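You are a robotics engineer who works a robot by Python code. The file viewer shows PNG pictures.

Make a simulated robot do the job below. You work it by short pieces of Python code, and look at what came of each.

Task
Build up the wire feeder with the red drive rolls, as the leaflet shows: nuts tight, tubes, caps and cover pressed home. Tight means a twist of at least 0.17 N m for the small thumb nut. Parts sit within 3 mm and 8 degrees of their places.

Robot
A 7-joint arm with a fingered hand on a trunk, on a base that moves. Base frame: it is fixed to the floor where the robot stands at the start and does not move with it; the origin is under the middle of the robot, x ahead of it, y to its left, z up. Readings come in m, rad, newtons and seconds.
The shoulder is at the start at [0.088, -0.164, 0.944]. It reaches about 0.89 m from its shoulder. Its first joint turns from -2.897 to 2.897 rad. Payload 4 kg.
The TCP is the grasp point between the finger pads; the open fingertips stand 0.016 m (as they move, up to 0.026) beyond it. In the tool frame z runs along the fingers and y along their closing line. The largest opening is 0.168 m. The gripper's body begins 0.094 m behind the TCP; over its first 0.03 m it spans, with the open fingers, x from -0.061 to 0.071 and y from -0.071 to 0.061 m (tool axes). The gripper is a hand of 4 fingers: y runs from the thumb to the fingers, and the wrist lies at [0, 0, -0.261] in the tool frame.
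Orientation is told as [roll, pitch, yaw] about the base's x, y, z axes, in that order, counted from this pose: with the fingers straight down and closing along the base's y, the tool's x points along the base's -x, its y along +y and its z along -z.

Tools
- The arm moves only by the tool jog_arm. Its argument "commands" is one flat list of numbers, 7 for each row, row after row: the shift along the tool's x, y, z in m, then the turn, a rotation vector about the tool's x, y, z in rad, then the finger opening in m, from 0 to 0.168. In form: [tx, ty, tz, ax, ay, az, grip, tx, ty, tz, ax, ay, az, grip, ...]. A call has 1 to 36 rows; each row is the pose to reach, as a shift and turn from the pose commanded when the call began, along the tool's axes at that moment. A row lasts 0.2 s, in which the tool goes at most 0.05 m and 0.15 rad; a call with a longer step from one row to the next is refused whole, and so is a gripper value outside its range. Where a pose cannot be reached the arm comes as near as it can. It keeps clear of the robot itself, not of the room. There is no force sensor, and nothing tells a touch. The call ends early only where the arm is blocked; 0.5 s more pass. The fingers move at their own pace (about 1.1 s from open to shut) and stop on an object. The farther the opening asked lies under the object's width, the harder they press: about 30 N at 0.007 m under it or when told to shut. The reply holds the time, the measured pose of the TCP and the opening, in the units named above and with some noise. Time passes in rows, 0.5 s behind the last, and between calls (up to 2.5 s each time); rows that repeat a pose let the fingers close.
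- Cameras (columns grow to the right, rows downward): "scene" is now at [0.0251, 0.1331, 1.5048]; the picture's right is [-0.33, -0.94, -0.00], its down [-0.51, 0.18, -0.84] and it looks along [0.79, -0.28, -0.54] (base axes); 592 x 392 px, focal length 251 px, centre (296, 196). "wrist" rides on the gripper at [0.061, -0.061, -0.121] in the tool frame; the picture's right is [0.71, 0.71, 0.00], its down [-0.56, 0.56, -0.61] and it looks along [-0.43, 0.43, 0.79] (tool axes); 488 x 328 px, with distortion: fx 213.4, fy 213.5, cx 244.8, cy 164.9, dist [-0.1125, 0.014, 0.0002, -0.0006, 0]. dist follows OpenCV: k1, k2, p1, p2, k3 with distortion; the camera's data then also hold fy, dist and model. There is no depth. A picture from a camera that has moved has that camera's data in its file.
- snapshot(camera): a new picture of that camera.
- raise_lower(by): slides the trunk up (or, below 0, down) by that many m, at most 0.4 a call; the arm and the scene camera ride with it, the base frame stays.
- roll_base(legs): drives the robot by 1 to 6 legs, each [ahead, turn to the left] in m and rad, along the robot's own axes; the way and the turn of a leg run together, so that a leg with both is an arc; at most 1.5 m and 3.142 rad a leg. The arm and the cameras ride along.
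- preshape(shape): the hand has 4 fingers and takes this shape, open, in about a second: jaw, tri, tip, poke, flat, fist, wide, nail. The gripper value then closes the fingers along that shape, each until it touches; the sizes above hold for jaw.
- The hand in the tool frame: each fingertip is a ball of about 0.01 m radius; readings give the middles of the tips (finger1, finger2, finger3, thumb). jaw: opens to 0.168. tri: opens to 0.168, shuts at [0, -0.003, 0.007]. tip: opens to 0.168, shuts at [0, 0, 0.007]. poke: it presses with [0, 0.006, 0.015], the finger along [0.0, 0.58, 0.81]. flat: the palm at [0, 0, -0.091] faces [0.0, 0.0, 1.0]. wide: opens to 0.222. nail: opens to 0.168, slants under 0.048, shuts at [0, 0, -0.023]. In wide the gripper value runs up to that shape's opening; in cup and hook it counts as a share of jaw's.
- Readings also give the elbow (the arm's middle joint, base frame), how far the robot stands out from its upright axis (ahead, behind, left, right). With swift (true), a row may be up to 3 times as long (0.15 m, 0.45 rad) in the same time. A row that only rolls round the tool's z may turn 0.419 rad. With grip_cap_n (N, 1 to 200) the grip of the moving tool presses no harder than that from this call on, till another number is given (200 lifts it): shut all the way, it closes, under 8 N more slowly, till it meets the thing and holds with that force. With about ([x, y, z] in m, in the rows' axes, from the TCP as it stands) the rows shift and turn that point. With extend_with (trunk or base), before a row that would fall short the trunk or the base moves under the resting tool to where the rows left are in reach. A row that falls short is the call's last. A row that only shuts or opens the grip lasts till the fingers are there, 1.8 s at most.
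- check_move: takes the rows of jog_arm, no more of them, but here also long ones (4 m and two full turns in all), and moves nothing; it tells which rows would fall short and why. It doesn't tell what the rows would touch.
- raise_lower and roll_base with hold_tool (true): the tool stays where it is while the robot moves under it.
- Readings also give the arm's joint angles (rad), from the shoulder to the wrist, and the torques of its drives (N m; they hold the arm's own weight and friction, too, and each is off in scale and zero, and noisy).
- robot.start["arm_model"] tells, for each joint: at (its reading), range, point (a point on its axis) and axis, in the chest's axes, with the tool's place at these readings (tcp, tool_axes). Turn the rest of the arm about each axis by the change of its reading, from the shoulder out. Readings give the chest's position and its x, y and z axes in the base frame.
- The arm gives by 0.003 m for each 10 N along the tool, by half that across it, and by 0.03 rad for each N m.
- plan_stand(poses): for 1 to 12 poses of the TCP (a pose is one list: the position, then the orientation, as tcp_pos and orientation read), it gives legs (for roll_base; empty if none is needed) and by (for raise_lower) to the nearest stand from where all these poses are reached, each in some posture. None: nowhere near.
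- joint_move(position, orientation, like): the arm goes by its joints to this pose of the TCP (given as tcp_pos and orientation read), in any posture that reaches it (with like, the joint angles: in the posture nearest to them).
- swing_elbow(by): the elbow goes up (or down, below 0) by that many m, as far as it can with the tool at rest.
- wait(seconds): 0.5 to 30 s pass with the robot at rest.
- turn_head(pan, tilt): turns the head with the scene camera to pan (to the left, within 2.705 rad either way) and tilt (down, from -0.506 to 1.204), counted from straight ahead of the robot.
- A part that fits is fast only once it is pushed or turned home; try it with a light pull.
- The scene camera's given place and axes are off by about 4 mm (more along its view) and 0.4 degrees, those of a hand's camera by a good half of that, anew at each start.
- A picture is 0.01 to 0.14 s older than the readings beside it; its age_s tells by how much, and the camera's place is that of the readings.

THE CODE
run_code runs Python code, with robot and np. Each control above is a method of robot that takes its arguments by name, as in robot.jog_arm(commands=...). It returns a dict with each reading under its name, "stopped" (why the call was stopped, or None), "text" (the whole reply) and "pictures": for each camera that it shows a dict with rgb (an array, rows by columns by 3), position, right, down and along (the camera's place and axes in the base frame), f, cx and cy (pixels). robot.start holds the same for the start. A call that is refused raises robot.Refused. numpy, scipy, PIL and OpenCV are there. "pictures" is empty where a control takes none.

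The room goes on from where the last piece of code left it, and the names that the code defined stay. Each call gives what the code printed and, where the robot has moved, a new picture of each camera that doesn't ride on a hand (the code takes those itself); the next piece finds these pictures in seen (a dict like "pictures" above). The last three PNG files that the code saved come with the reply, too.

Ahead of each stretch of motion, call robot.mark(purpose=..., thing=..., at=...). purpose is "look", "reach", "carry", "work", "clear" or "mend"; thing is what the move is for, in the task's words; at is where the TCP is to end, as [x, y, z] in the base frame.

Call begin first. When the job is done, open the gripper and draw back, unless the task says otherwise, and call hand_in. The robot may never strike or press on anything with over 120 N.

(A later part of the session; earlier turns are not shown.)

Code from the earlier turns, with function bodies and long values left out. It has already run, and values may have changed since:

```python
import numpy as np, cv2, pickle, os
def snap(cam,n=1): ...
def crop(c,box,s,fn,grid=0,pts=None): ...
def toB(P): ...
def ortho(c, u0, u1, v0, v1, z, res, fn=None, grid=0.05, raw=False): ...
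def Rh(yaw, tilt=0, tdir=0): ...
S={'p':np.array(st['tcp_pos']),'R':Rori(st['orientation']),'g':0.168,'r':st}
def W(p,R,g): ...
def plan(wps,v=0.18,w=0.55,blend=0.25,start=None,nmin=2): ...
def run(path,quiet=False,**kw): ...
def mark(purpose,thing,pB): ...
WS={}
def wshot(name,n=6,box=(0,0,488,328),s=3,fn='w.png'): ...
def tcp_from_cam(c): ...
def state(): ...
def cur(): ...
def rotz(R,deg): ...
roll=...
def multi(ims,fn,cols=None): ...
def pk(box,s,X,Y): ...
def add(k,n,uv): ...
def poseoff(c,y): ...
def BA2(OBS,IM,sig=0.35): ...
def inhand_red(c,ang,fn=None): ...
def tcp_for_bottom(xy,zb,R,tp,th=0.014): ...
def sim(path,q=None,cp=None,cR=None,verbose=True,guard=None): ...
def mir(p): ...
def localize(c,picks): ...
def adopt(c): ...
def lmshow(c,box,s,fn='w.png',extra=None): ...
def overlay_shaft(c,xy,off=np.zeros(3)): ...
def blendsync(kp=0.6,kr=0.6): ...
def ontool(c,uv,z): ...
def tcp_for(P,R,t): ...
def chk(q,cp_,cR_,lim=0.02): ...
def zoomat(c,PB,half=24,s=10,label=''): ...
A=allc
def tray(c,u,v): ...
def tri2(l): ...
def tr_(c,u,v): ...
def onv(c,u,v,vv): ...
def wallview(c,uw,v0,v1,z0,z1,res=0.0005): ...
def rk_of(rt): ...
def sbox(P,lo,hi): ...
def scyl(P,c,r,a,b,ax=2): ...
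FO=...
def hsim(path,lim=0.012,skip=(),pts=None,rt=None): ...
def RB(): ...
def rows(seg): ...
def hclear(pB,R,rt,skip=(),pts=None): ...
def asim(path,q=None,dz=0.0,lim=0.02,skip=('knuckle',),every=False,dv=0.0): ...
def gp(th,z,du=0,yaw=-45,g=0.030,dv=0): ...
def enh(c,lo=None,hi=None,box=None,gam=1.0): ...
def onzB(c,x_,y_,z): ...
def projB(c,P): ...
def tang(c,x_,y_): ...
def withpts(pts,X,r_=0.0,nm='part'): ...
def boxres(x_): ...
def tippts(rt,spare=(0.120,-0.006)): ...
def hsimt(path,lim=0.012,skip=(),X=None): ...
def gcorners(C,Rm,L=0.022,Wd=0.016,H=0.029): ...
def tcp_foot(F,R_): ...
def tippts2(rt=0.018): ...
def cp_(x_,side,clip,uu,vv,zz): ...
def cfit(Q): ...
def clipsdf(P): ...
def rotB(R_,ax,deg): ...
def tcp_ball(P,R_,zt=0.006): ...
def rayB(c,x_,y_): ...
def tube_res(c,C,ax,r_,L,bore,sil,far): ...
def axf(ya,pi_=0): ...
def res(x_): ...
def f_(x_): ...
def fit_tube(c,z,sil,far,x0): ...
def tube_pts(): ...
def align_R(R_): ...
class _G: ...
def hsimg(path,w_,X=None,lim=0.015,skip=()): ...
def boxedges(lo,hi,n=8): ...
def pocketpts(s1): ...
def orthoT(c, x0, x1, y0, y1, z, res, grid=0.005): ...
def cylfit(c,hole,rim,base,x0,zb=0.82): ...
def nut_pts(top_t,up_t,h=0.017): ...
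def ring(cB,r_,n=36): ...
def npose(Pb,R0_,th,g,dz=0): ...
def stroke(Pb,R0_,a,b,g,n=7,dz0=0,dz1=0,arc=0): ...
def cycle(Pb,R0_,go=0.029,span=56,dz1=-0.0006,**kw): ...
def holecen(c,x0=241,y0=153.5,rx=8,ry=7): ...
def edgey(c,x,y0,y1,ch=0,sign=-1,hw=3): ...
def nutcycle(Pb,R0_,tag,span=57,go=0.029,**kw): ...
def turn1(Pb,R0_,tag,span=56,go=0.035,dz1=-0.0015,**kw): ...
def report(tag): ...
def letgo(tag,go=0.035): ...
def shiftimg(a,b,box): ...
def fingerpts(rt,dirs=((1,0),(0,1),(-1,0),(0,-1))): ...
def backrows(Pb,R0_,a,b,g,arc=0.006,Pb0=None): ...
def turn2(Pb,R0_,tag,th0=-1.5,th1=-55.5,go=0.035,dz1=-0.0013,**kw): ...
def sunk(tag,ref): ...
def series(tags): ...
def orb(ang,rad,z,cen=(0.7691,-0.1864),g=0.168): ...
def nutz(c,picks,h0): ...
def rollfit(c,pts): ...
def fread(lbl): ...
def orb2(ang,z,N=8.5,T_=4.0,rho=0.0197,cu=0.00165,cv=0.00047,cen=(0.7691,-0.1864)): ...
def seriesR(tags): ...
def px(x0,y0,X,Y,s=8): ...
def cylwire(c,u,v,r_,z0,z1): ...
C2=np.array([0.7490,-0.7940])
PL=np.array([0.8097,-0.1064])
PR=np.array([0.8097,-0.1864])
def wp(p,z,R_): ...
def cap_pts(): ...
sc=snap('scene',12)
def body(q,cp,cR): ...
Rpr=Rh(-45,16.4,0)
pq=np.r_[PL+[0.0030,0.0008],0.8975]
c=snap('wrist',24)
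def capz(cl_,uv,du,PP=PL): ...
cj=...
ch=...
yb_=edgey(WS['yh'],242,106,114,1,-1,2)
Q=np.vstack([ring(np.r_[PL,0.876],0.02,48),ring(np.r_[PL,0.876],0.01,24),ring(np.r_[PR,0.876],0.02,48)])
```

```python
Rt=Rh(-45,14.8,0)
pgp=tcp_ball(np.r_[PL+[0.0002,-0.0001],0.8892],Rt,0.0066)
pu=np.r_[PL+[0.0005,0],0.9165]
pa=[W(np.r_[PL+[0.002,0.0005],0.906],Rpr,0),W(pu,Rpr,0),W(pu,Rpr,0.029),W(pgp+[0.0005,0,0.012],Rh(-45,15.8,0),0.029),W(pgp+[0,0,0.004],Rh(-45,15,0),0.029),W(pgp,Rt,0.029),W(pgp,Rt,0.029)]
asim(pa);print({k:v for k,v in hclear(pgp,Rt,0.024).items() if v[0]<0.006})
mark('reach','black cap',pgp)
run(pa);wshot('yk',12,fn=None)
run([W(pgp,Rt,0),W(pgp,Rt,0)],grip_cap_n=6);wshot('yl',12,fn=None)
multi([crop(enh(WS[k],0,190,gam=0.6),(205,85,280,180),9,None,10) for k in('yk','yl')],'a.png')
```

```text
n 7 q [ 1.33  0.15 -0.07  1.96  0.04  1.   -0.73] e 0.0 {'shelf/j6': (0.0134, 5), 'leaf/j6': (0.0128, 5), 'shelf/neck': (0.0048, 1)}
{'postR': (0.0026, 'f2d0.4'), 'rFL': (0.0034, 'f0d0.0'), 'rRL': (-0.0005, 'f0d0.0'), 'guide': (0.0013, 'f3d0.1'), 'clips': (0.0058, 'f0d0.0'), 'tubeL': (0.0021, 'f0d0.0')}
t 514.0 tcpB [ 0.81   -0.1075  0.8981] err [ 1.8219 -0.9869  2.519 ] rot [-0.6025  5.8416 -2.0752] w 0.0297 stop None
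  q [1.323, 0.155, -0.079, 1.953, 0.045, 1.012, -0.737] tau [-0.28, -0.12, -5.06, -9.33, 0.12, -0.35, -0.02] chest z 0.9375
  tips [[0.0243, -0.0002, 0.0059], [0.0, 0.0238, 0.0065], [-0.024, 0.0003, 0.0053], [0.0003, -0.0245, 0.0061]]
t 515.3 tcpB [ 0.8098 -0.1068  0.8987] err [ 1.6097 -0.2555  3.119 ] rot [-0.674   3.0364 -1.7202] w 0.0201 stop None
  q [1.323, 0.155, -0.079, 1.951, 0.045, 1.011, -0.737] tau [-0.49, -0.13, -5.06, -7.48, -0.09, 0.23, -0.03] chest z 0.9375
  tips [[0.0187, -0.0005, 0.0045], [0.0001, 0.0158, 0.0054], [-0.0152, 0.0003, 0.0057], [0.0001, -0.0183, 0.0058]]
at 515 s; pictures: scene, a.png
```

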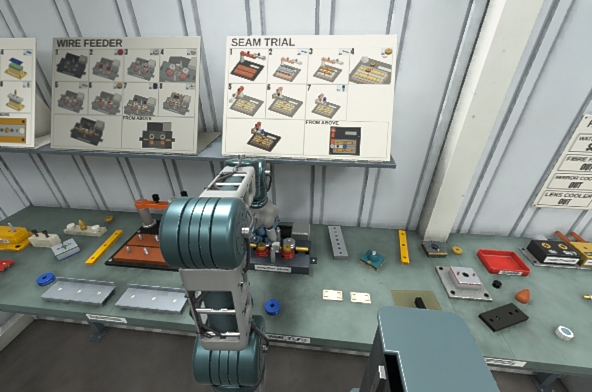

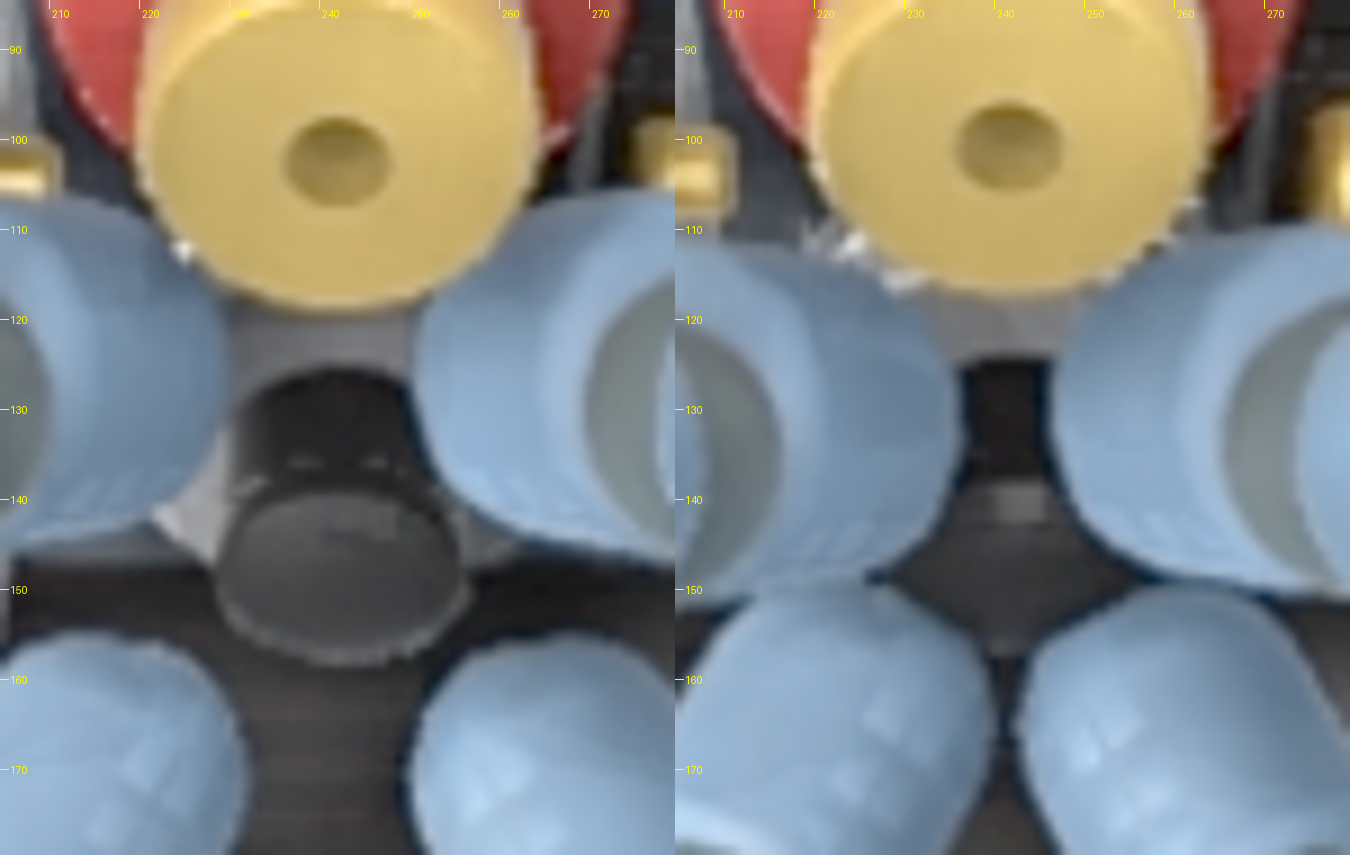

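```python
pgp=pgp+[-0.0014,0.0003,-0.0026]
mark('mend','black cap',pgp)
run([(S['p'],S['R'],0.028),W(pgp,Rt,0.028),W(pgp,Rt,0.028)]);wshot('ym',12,fn=None)
run([W(pgp,Rt,0),W(pgp,Rt,0)]);wshot('yn',12,fn=None)
multi([crop(enh(WS[k],0,190,gam=0.6),(205,85,280,180),9,None,10) for k in('ym','yn')],'a.png')
```

```text
t 516.8 tcpB [ 0.8075 -0.1078  0.8941] err [ 0.6673 -1.5769  1.119 ] rot [-0.674   3.0364 -1.7202] w 0.0273 stop None
  q [1.323, 0.157, -0.082, 1.969, 0.044, 1.0, -0.737] tau [-0.08, 0.07, -5.19, -8.52, -0.01, -0.22, -0.03] chest z 0.9375
  tips [[0.0226, 0.0005, 0.0062], [0.0001, 0.0232, 0.0072], [-0.0233, 0.0001, 0.007], [-0.0001, -0.0229, 0.0069]]
t 517.7 tcpB [ 0.8073 -0.1067  0.8946] err [ 0.4918 -0.5477  1.619 ] rot [-0.567   7.2443 -2.2513] w 0.0167 stop None
  q [1.323, 0.157, -0.082, 1.963, 0.044, 1.007, -0.737] tau [0.37, -0.01, -4.41, -8.51, 0.01, -0.74, 0.0] chest z 0.9375
  tips [[0.0202, -0.0002, 0.0074], [0.0002, 0.0197, 0.0071], [-0.0184, 0.0, 0.0082], [0.0003, -0.0178, 0.0067]]
at 518 s; pictures: scene, a.png
```

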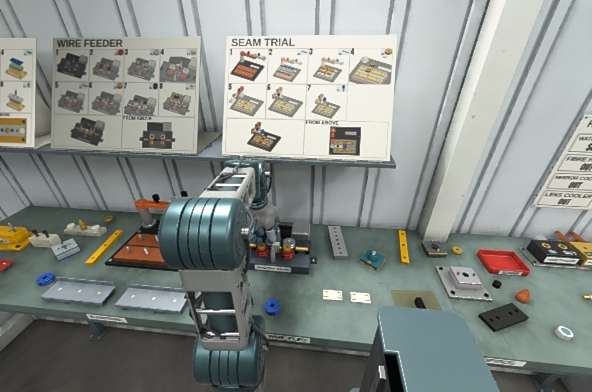

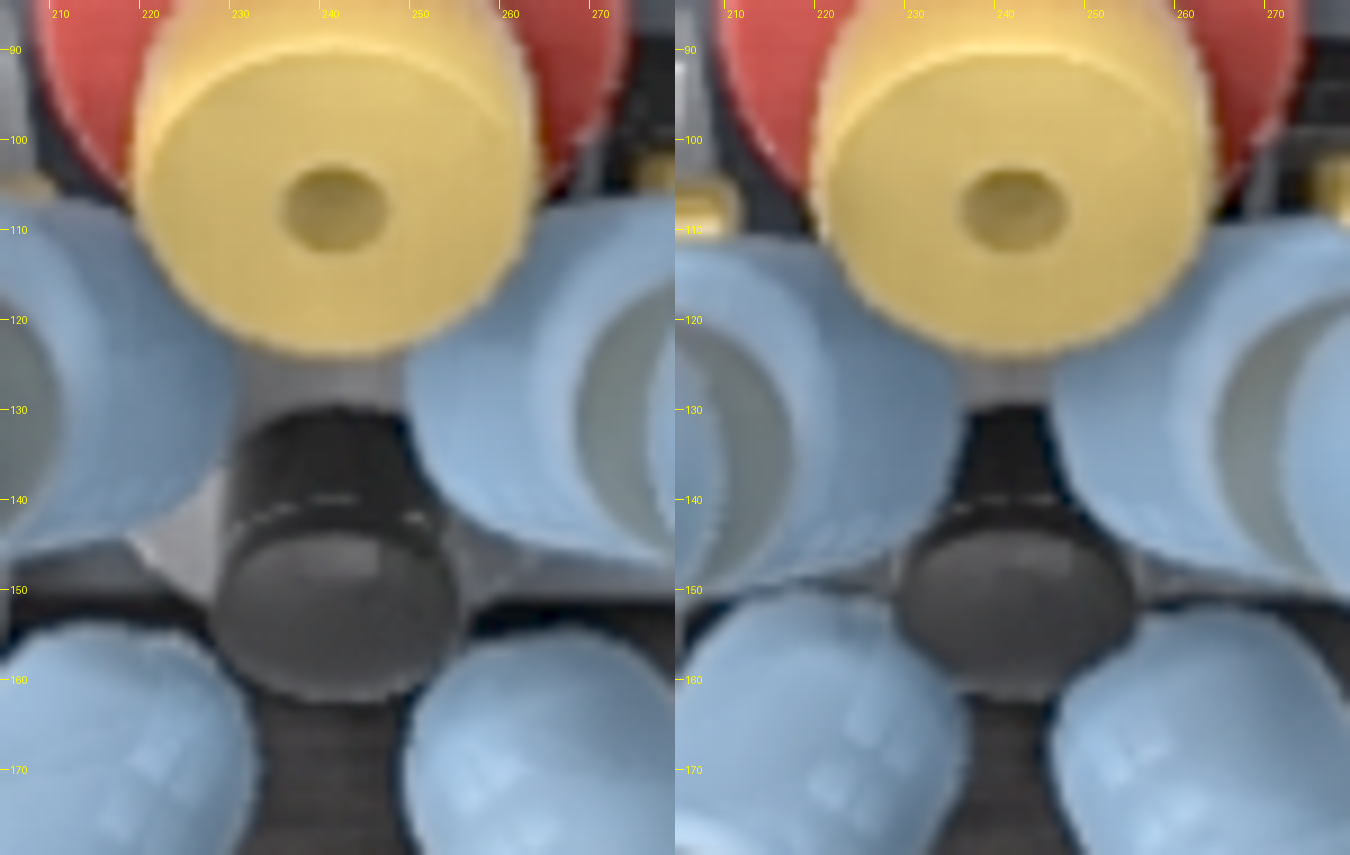

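```python
mark('work','black cap',pgp+[0,0,0.0035])
run([W(pgp+[0,0,dz],Rt,0) for dz in (0.0003,0.001,0.002,0.0035)]);wshot('yo',12,fn=None)
multi([crop(enh(WS[k],0,190,gam=0.6),(205,85,280,180),9,None,10) for k in('yn','yo')],'a.png')
for k in ('yn','yo'):
    c=WS[k];e1=edgey(c,242,118,127,0,-1,1);e2=edgey(c,242,125,135,2,-1,1);print(k,holecen(c,242,106,9,8),e1,e2,e2-e1)
```

```text
t 518.8 tcpB [ 0.8088 -0.1072  0.8952] err [ 1.9439 -1.0288 -1.281 ] rot [-2.6916  6.5607 -1.4362] w 0.0185 stop None
  q [1.321, 0.157, -0.082, 1.96, 0.044, 1.012, -0.737] tau [-0.38, -0.23, -6.38, -11.48, -0.03, -0.81, -0.03] chest z 0.9374
  tips [[0.0201, 0.0001, 0.0061], [-0.0005, 0.0192, 0.0071], [-0.0176, -0.0002, 0.0058], [0.0003, -0.0178, 0.0067]]
yn (np.float64(242.07424557853568), np.float64(107.88913749829756)) 123.8583445430675 129.27279771223456 5.414453169167061
yo (np.float64(241.50710681244743), np.float64(106.89280908326326)) 122.87601504876888 128.57352132544673 5.697506276677856
at 519 s; pictures: scene, a.png
```

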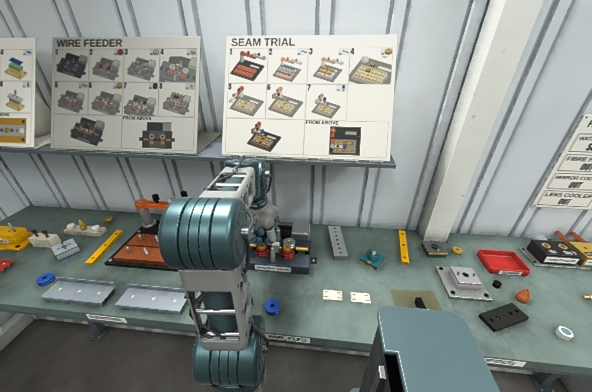

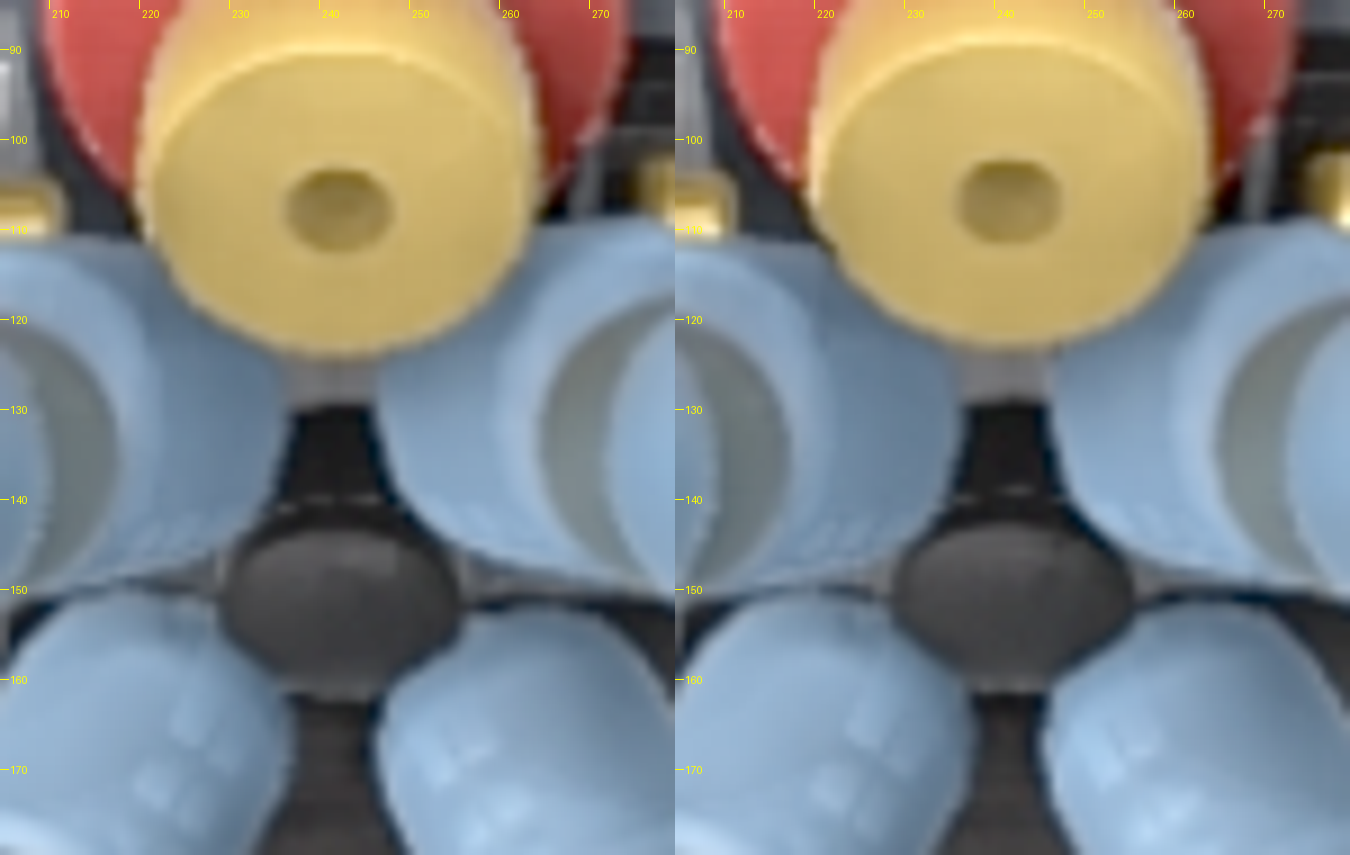

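```python
print({k:v for k,v in S['r'].items() if k not in('pictures','text')})
ims=[]
for k in ('ta','wb','xa','r1j'):
    ims.append(ortho(WS[k],-0.4,1.0,-2.0,-0.2,0.0,0.003,None,grid=0.2))
multi(ims,'a.png',cols=2)
multi([crop(A[k],(0,0,592,392),1,None) for k in ('c0','c1','c2','c3','c4','c5','c6','c7','c8')],'b.png',cols=3)
for k in ('c0','c1','c2','c3','c4','c5','c6','c7','c8','c9'): print(k,toB(np.array(A[k]['position'])),toB(np.array(A[k]['along'])).round(2))
print(toB(np.array(sc['position'])))
```

```text
{'stopped': None, 'clock': 518.8, 'tcp_pos': [0.8158, -0.0076, 0.8952], 'orientation': [0.178, -0.179, -0.68], 'width': 0.0185, 'shape': 'jaw', 'fingertips': [[0.0201, 0.0001, 0.0061], [-0.0005, 0.0192, 0.0071], [-0.0176, -0.0002, 0.0058], [0.0003, -0.0178, 0.0067]], 'joint angles': [1.321, 0.157, -0.082, 1.96, 0.044, 1.012, -0.737], 'joint torques': [-0.38, -0.23, -6.38, -11.48, -0.03, -0.81, -0.03], 'elbow': [0.4708, -0.071, 1.201], "joints allow a turn about the tool's z of": [3.84, -2.269], 'trunk travel left (down, up)': [-0.42, 0.17], 'robot x, y, heading': [0.3095, -0.1919, 1.692], 'stands out': [0.257, 0.263, 0.267, 0.57], 'chest position': [0.3101, -0.193, 0.9374], 'chest axes': [[-0.1161, 0.9932, 0.0], [-0.9932, -0.1161, 0.0003], [0.0003, 0.0, 1.0]], 'head pan, tilt': [-1.449, 0.548]}
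c0 [0.0412 0.129  1.5048] [ 0.75 -0.37 -0.54]
c1 [0.0475 0.1985 1.5117] [ 0.83  0.28 -0.48]
c2 [-0.0085  0.1176  1.4604] [ 0.21 -0.35 -0.91]
c3 [ 0.342  -0.2712  1.4919] [ 0.73  0.15 -0.66]
c4 [ 0.3296 -0.3419  1.5008] [ 0.65 -0.49 -0.58]
c5 [ 0.3297 -0.342   1.5009] [ 0.65 -0.49 -0.58]
c6 [ 0.3297 -0.342   1.5009] [ 0.65 -0.49 -0.58]
c7 [ 0.3386 -0.2715  1.4851] [ 0.68  0.14 -0.72]
c8 [ 0.2046 -0.5375  1.3183] [ 0.85  0.09 -0.52]
c9 [ 0.2113 -0.246   1.4284] [ 0.85  0.1  -0.52]
[ 0.2095 -0.2776  1.4201]
at 519 s; pictures: a.png, b.png
```

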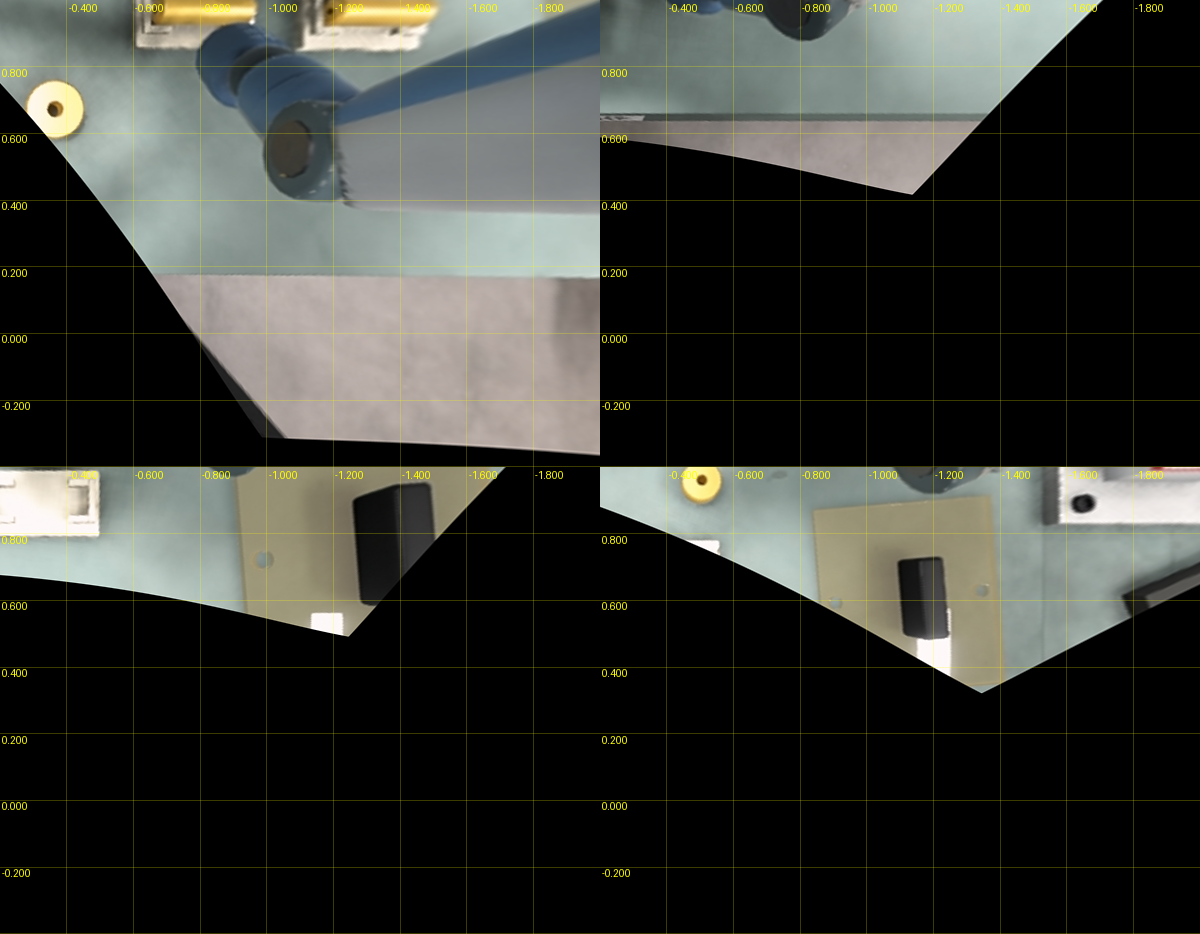

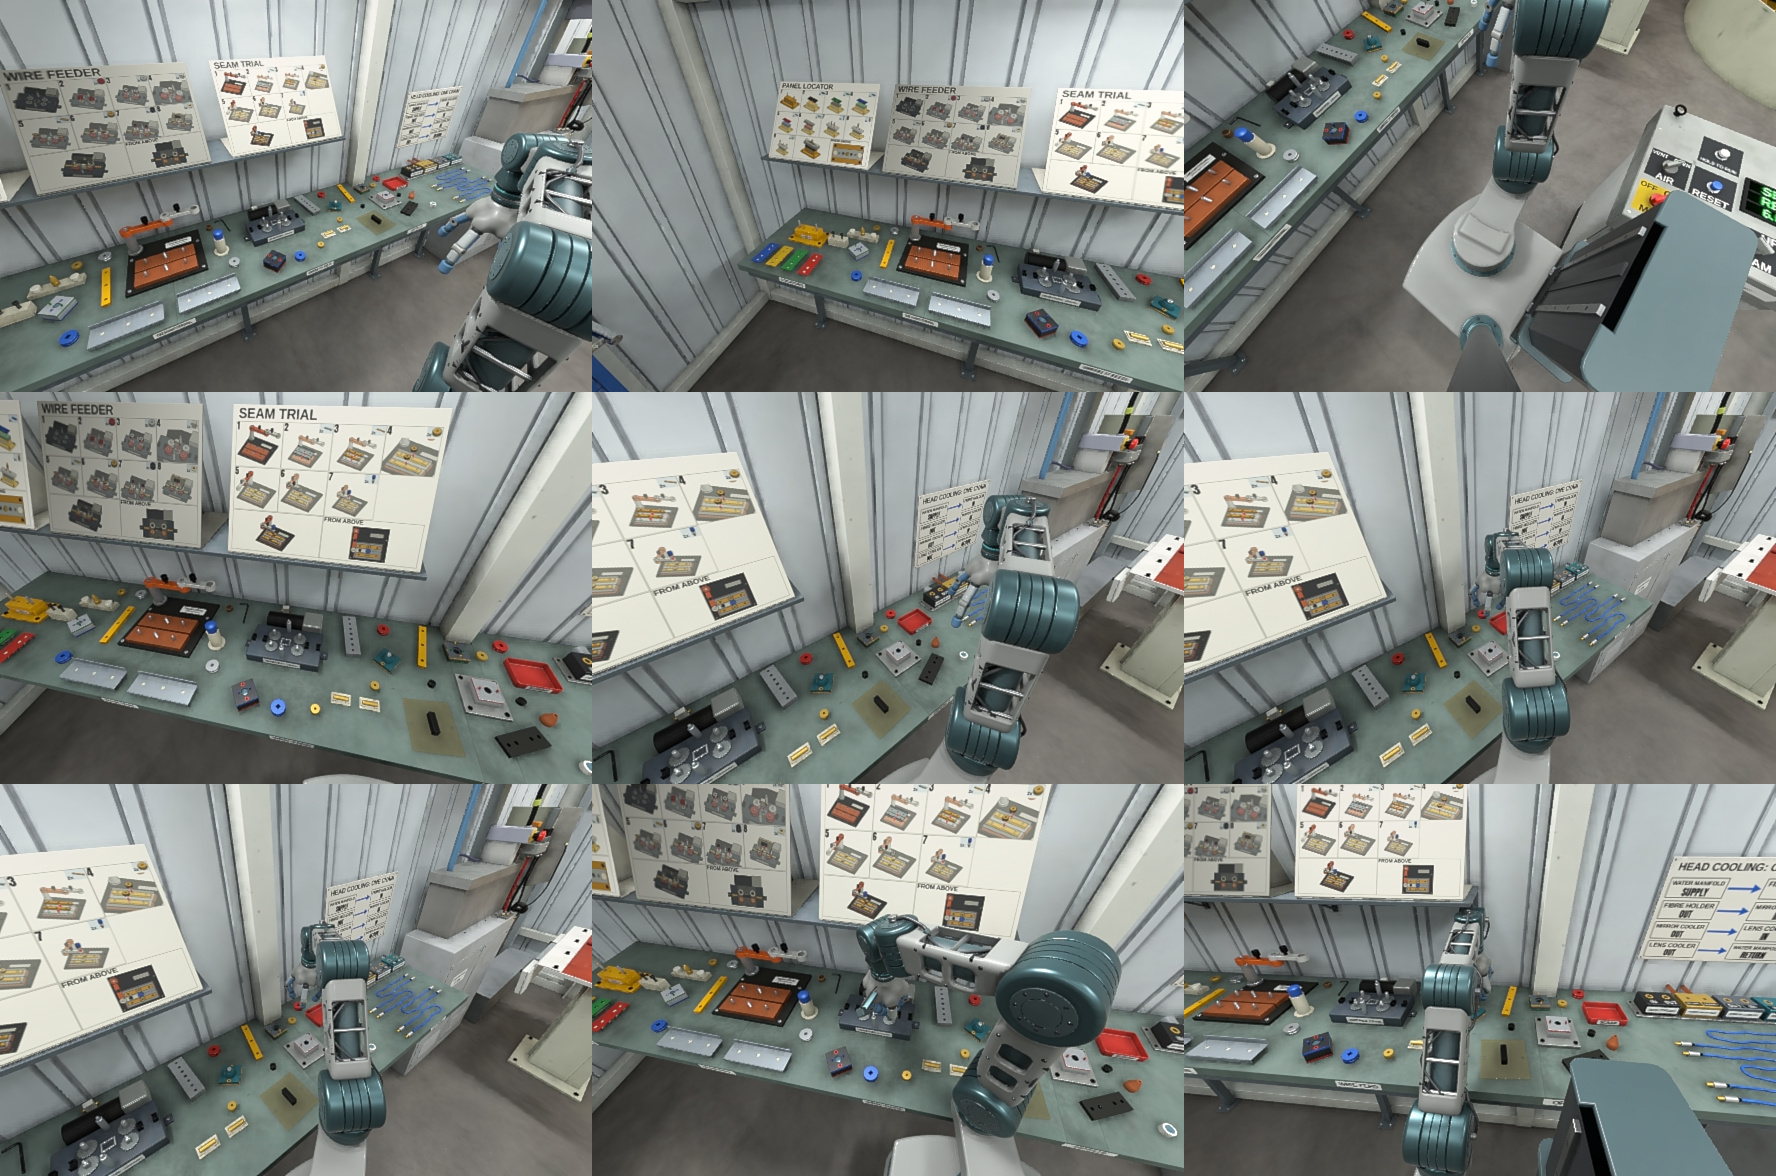

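```python
FO['capL']=lambda P:scyl(P,PL,0.010,0.876,0.892)
FO['cone']=lambda P:np.minimum(scyl(P,(0.711,-0.838),0.017,0.82,0.84),scyl(P,(0.711,-0.838),0.011,0.82,0.868))
FO['tray']=lambda P:sbox(P,(0.79,-0.93,0.82),(0.89,-0.80,0.845))
Rc2=Rh(-20,9,25)
p0=cur()
pre=[W(p0,Rt,0.028)]
pend=np.array([0.738,-0.505,0.925])
pa=plan([W((0.8075,-0.1065,0.917),Rh(-45,16.6,0),0.028),W((0.785,-0.115,0.945),Rh(-45,16.6,0),0.028),W((0.735,-0.22,0.952),Rh(-38,13,5),0.028),W(pend,Rc2,0.028)],v=0.2,blend=0.2,start=pre[0])
pa=[(a,b,0.028 if i<5 else 0.032) for i,(a,b,g_) in enumerate(pa)]
hsim(pa,0.01,('rRL',));asim(pa)
print(robot.check_move(commands=rows(pa))['text'][:100])
pg2=tcp_ball(np.r_[C2,0.8316],Rc2,0.0066);print({k:v for k,v in hclear(pg2,Rc2,0.0255).items() if v[0]<0.02})
```

```text
{'postR': (0.0054, 'f2d0.4', 0), 'rFL': (0.0055, 'f3d0.0', 0), 'guide': (0.0036, 'f3d0.1', 0), 'clips': (0.0096, 'f0d0.0', 0), 'tubeL': (0.0052, 'f0d0.0', 0), 'nutL': (0.0055, 'f3d0.1', 0), 'capL': (0.0035, 'f2d0.0', 0)}
n 14 q [ 2.19  0.24  0.29  1.4  -0.76  1.35 -1.34] e 0.0 {'shelf/j6': (0.0166, 0), 'leaf/j6': (0.0166, 0), 'shelf/neck': (0.0092, 0), 'leaf/neck': (0.0088, 0)}
every row is in reach
fingertips at the last pose, as now bent (base frame): [[0.776, -0.407, 0.918]
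{'bench': (-0.0012, 'f0d0.0'), 'cap2': (0.0055, 'f3d0.0'), 'fixt': (0.0021, 'f1d0.0'), 'cone': (-0.004, 'f3d0.8'), 'tray': (0.0012, 'f2d0.3')}
at 519 s; pictures: scene
```

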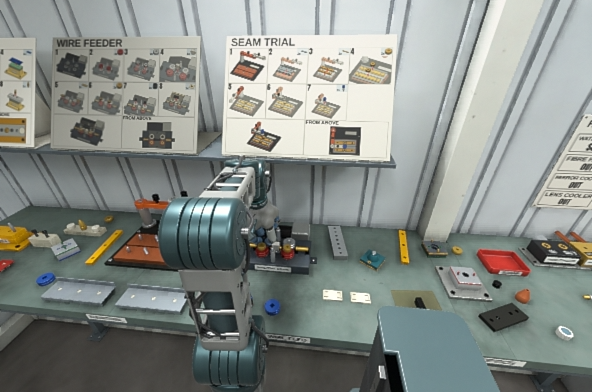

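```python
sc=snap('scene',16)
ims=[]
for k,c_ in (('now',sc),('c3',A['c3']),('c8',A['c8']),('c5',A['c5'])):
    ims.append(ortho(c_,0.67,0.85,-0.90,-0.68,0.82,0.00025,None,grid=0.02))
multi(ims,'a.png',cols=2)
```

```text
at 519 s; pictures: a.png
```

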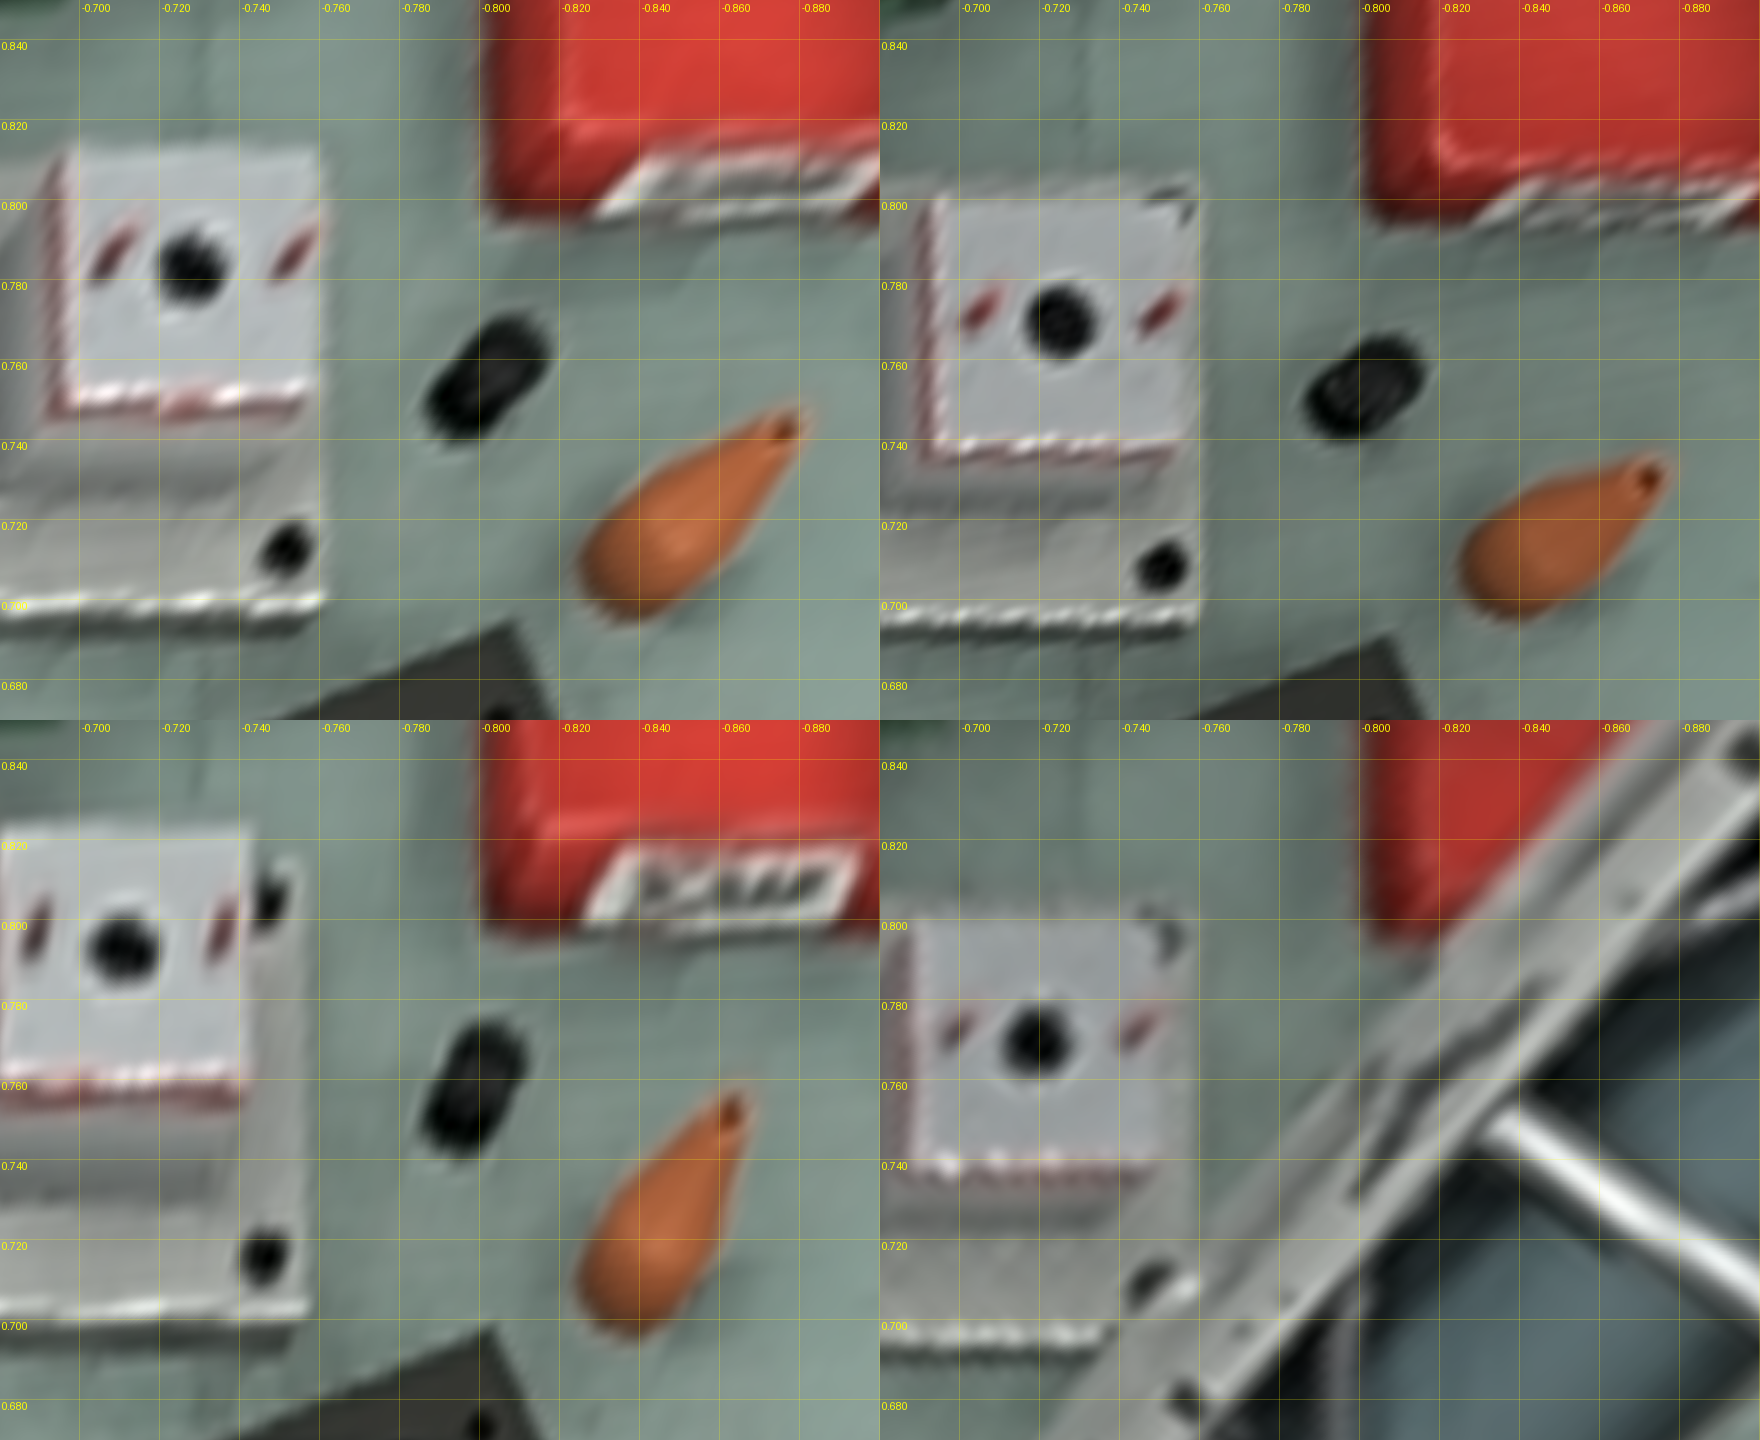

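```python
C2=np.array([0.749,-0.796])
FO['cap2']=lambda P:scyl(P,C2,0.010,0.82,0.834)
FO['cone']=lambda P:np.min([scyl(P,(0.707,-0.838),r_,0.82,z_) for r_,z_ in((0.0145,0.838),(0.012,0.845),(0.009,0.852),(0.006,0.86))],0)
FO['tray']=lambda P:sbox(P,(0.793,-0.93,0.82),(0.89,-0.80,0.845))
FO['fixt']=lambda P:np.min([sbox(P,(0.69,-0.753,0.82),(0.80,-0.642,0.828)),sbox(P,(0.716,-0.728,0.82),(0.778,-0.666,0.858)),sbox(P,(0.742,-0.723,0.82),(0.752,-0.67,0.871))],0)
for dl in range(-90,61,10):
    R_=rotz(Rh(-45,9,0),dl);p_=tcp_ball(np.r_[C2,0.8316],R_,0.0066);o=hclear(p_,R_,0.0255)
    print(dl,{k:o[k] for k in('fixt','cone','tray')})
```

```text
-90 {'fixt': (0.0113, 'f0d0.2'), 'cone': (0.0031, 'f2d0.6'), 'tray': (0.0094, 'f1d0.4')}
-80 {'fixt': (0.0082, 'f0d0.2'), 'cone': (0.0032, 'f2d0.6'), 'tray': (0.0061, 'f1d0.4')}
-70 {'fixt': (0.0058, 'f0d1.0'), 'cone': (0.0069, 'f2d0.6'), 'tray': (0.0038, 'f1d0.3')}
-60 {'fixt': (0.0009, 'f0d1.0'), 'cone': (0.0116, 'f2d0.4'), 'tray': (0.0022, 'f1d0.3')}
-50 {'fixt': (-0.0036, 'f0d1.0'), 'cone': (0.0162, 'f2d0.2'), 'tray': (0.0019, 'f1d0.3')}
-40 {'fixt': (-0.002, 'f0d1.0'), 'cone': (0.0165, 'f3d0.3'), 'tray': (0.0047, 'f1d0.3')}
-30 {'fixt': (0.005, 'f0d0.2'), 'cone': (0.0104, 'f3d0.3'), 'tray': (0.0095, 'f1d0.3')}
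-20 {'fixt': (0.0066, 'f0d0.2'), 'cone': (0.0047, 'f3d0.4'), 'tray': (0.0147, 'f1d0.2')}
-10 {'fixt': (0.0091, 'f0d0.2'), 'cone': (-0.0015, 'f3d0.6'), 'tray': (0.0168, 'f2d0.3')}
0 {'fixt': (0.0125, 'f0d0.2'), 'cone': (-0.0083, 'f3d0.7'), 'tray': (0.0122, 'f2d0.3')}
10 {'fixt': (0.0128, 'f1d0.1'), 'cone': (-0.0073, 'f3d0.7'), 'tray': (0.0083, 'f2d0.3')}
20 {'fixt': (0.0107, 'f1d0.1'), 'cone': (0.0006, 'f3d0.6'), 'tray': (0.0052, 'f2d0.3')}
30 {'fixt': (0.0094, 'f1d0.1'), 'cone': (0.0074, 'f3d0.5'), 'tray': (0.0031, 'f2d0.3')}
40 {'fixt': (0.0088, 'f1d0.1'), 'cone': (0.0137, 'f3d0.4'), 'tray': (0.0018, 'f2d0.3')}
50 {'fixt': (0.0089, 'f1d0.1'), 'cone': (0.0137, 'f0d0.4'), 'tray': (0.0026, 'f2d0.3')}
60 {'fixt': (0.0097, 'f1d0.1'), 'cone': (0.0074, 'f0d0.5'), 'tray': (0.0064, 'f2d0.3')}
at 519 s; pictures: none, as the robot has not moved
```

```python
Rc2=rotz(Rh(-45,9,0),-26)
pg2=tcp_ball(np.r_[C2,0.8316],Rc2,0.0066)
pend=pg2+[-0.008,0.285,0.085]
pa=plan([W((0.8075,-0.1065,0.917),Rh(-45,16.6,0),0.028),W((0.785,-0.115,0.945),Rh(-45,16.6,0),0.028),W((0.735,-0.22,0.952),Rh(-52,13,-5),0.028),W(pend,Rc2,0.028)],v=0.2,blend=0.2,start=pre[0])
hsim(pa,0.01,('rRL',));asim(pa)
t_=robot.check_move(commands=rows(pa+[W(pg2+[0,0.28,0],Rc2,0.028)]))['text'];print(t_[:100])
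if t_.startswith('every'):
    mark('clear','black cap',p0+[0,0,0.02])
    run(pre,quiet=True);wshot('capLfin',10,fn=None)
    mark('reach','black cap',pg2)
    run(pa)
    roll([[-0.28,0.0]])
    c=wshot('za',12)
```

```text
{'postR': (0.0054, 'f2d0.4', 0), 'rFL': (0.0055, 'f3d0.0', 0), 'guide': (0.0036, 'f3d0.1', 0), 'clips': (0.0096, 'f0d0.0', 0), 'tubeL': (0.0052, 'f0d0.0', 0), 'nutL': (0.0055, 'f3d0.1', 0), 'capL': (0.0035, 'f2d0.0', 0)}
n 14 q [ 2.01  0.35  0.17  1.55 -0.17  1.26 -0.95] e 0.0 {'shelf/j6': (0.0166, 0), 'leaf/j6': (0.0166, 0), 'shelf/neck': (0.0092, 0), 'leaf/neck': (0.0088, 0)}
every row is in reach
fingertips at the last pose, as now bent (base frame): [[0.798, -0.404, 0.831]
t 523.0 tcpB [ 0.7394 -0.5125  0.9247] err [-0.6545 -1.9454  1.5813] rot [ 0.9437  2.9713 -1.3999] w 0.0289 stop None
  q [1.997, 0.36, 0.187, 1.529, -0.168, 1.276, -0.958] tau [-0.47, 0.2, -7.35, -8.64, 0.09, -0.3, -0.06] chest z 0.9373
  tips [[0.0245, -0.0001, 0.0054], [0.0003, 0.023, 0.0067], [-0.0245, -0.0007, 0.0067], [-0.0002, -0.0245, 0.0071]]
t 525.0 tcpB [ 0.7374 -0.7938  0.9241] err [ 1.3973 -3.0711  0.5227] rot [-0.688   2.3241 -1.3619] w 0.0289 stop None
  q [1.995, 0.36, 0.185, 1.531, -0.166, 1.274, -0.96] tau [-0.19, 0.12, -7.47, -8.41, 0.1, -0.32, -0.08] chest z 0.9377
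  tips [[0.0245, -0.0001, 0.0054], [0.0003, 0.023, 0.0067], [-0.0245, -0.0007, 0.0067], [-0.0002, -0.0245, 0.0071]]
chestB [ 0.2818 -0.5069  0.9377] 89.31
at 525 s; pictures: scene, w.png
```

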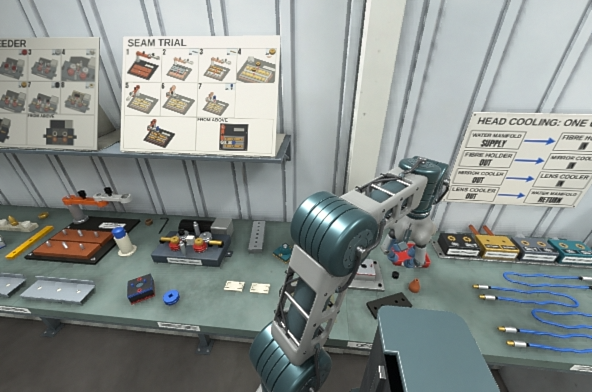

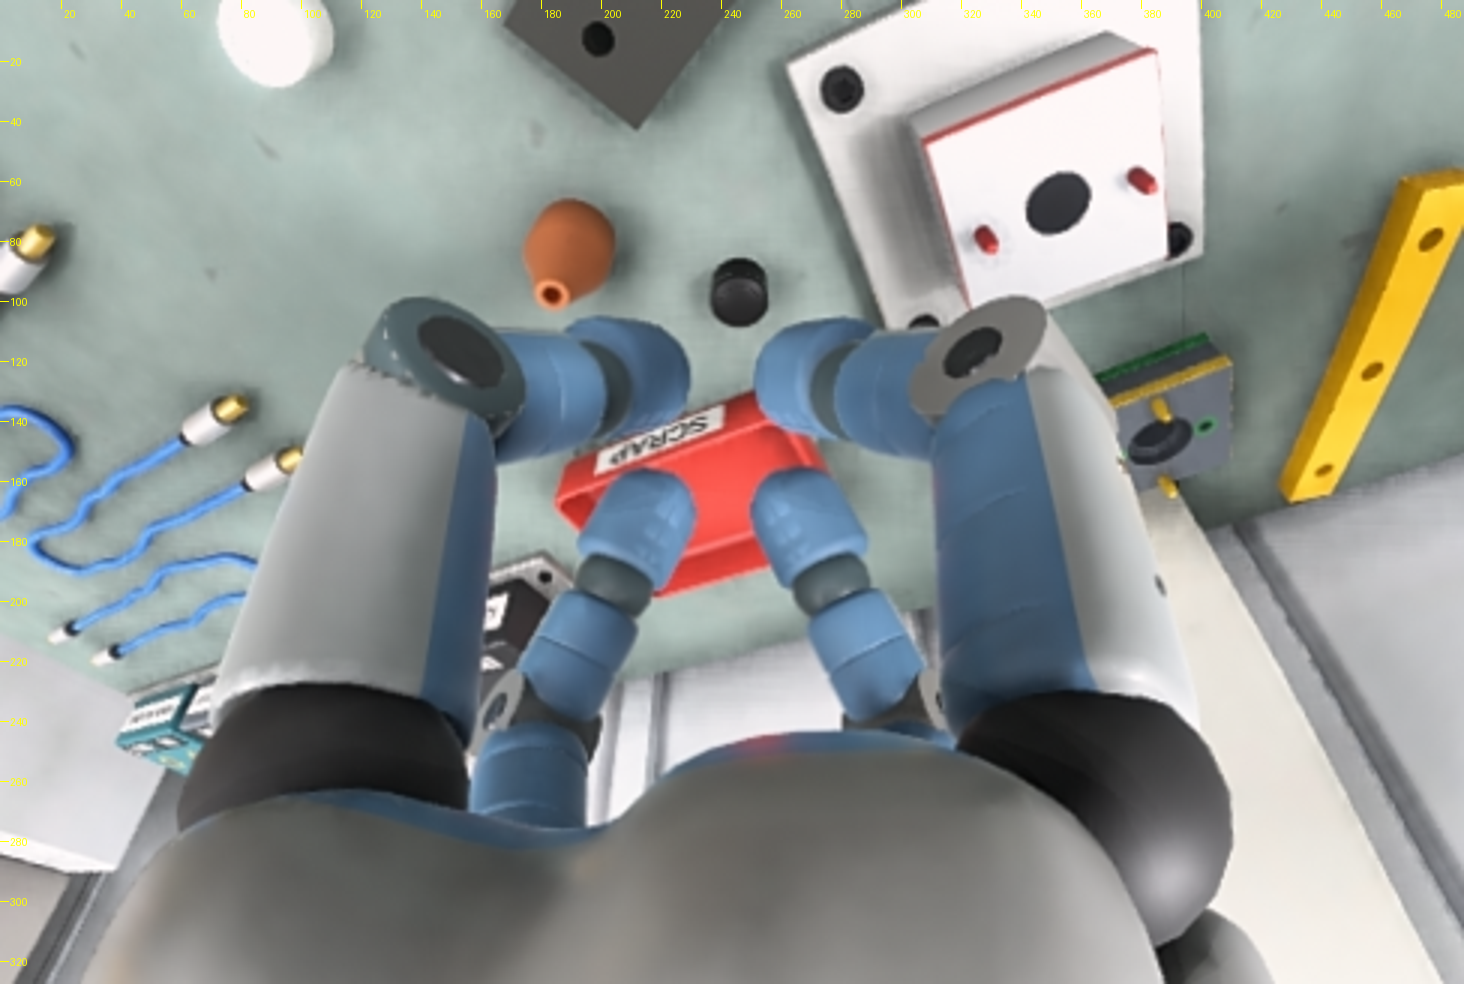

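```python
import inspect
crop(WS['za'],(170,30,330,190),6,'w.png',grid=10)
```

```text
at 525 s; pictures: w.png
```

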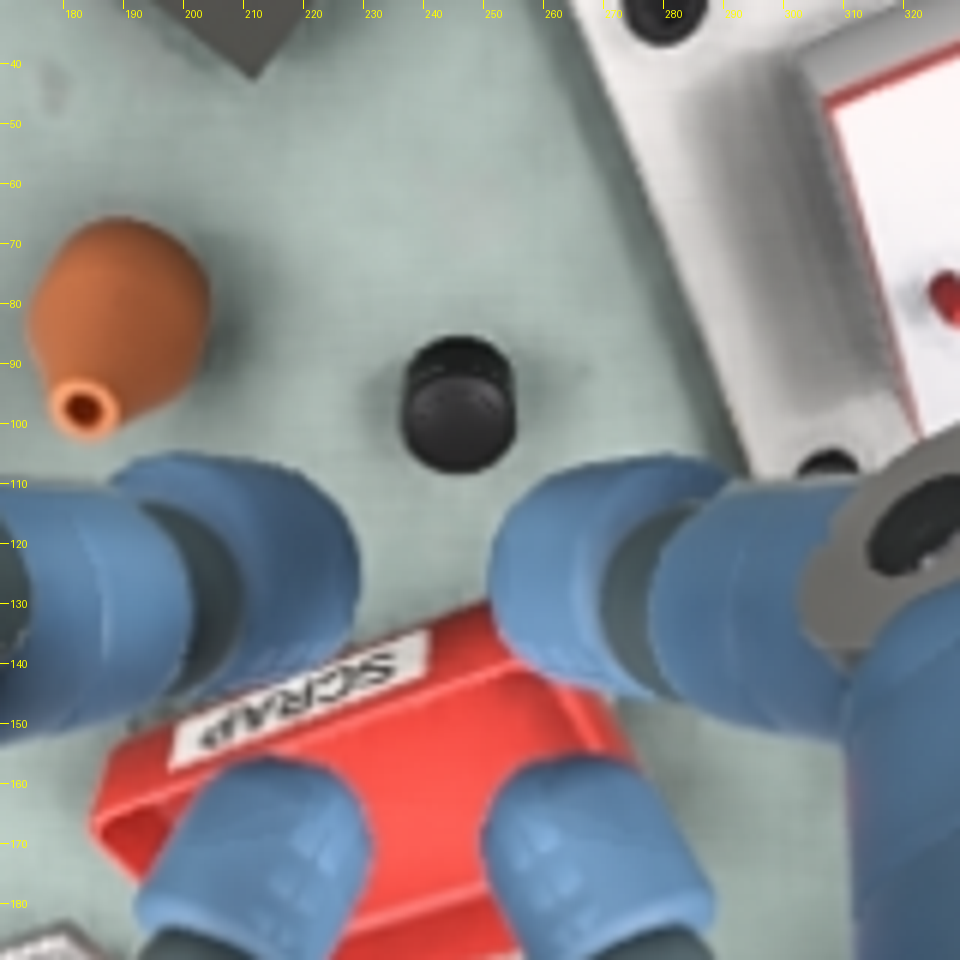

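```python
c=WS['za']
x=cylfit(c,None,[(236.4,99.5),(255.3,99.5),(246,108.2),(246,91.9),(239,105.8),(253,105.6)],[(246,85.5),(240,87.6),(252,87.6)],[0.749,-0.796,0.01,0.0135])
p,R=state()
print(cur(), toB(np.array(S['r']['tcp_pos'])))
print(Rc2, S['R'], pg2, C2)
crop(c,(0,0,488,328),2,'w.png',grid=20)
```

```text
[ 0.7484 -0.7931  0.0096  0.0136] [ 0.2  0.1 -0.2 -0.1  0.1  0.1  0.  -0.1  0.1]
settled [ 0.7373 -0.7917  0.9234] err mm [ 1.2897 -1.0494 -0.1396] rot mrad [-1.7986  3.588  -1.0228]
[ 0.736  -0.7907  0.9236] [ 0.7374 -0.7938  0.9241]
[[-0.4304  0.8904  0.1479]
 [ 0.8958  0.4415 -0.0509]
 [-0.1106  0.1106 -0.9877]] [[-0.425   0.893   0.1476]
 [ 0.8983  0.4361 -0.0521]
 [-0.1108  0.1105 -0.9877]] [ 0.7481 -0.7955  0.8381] [ 0.749 -0.796]
at 525 s; pictures: w.png
```

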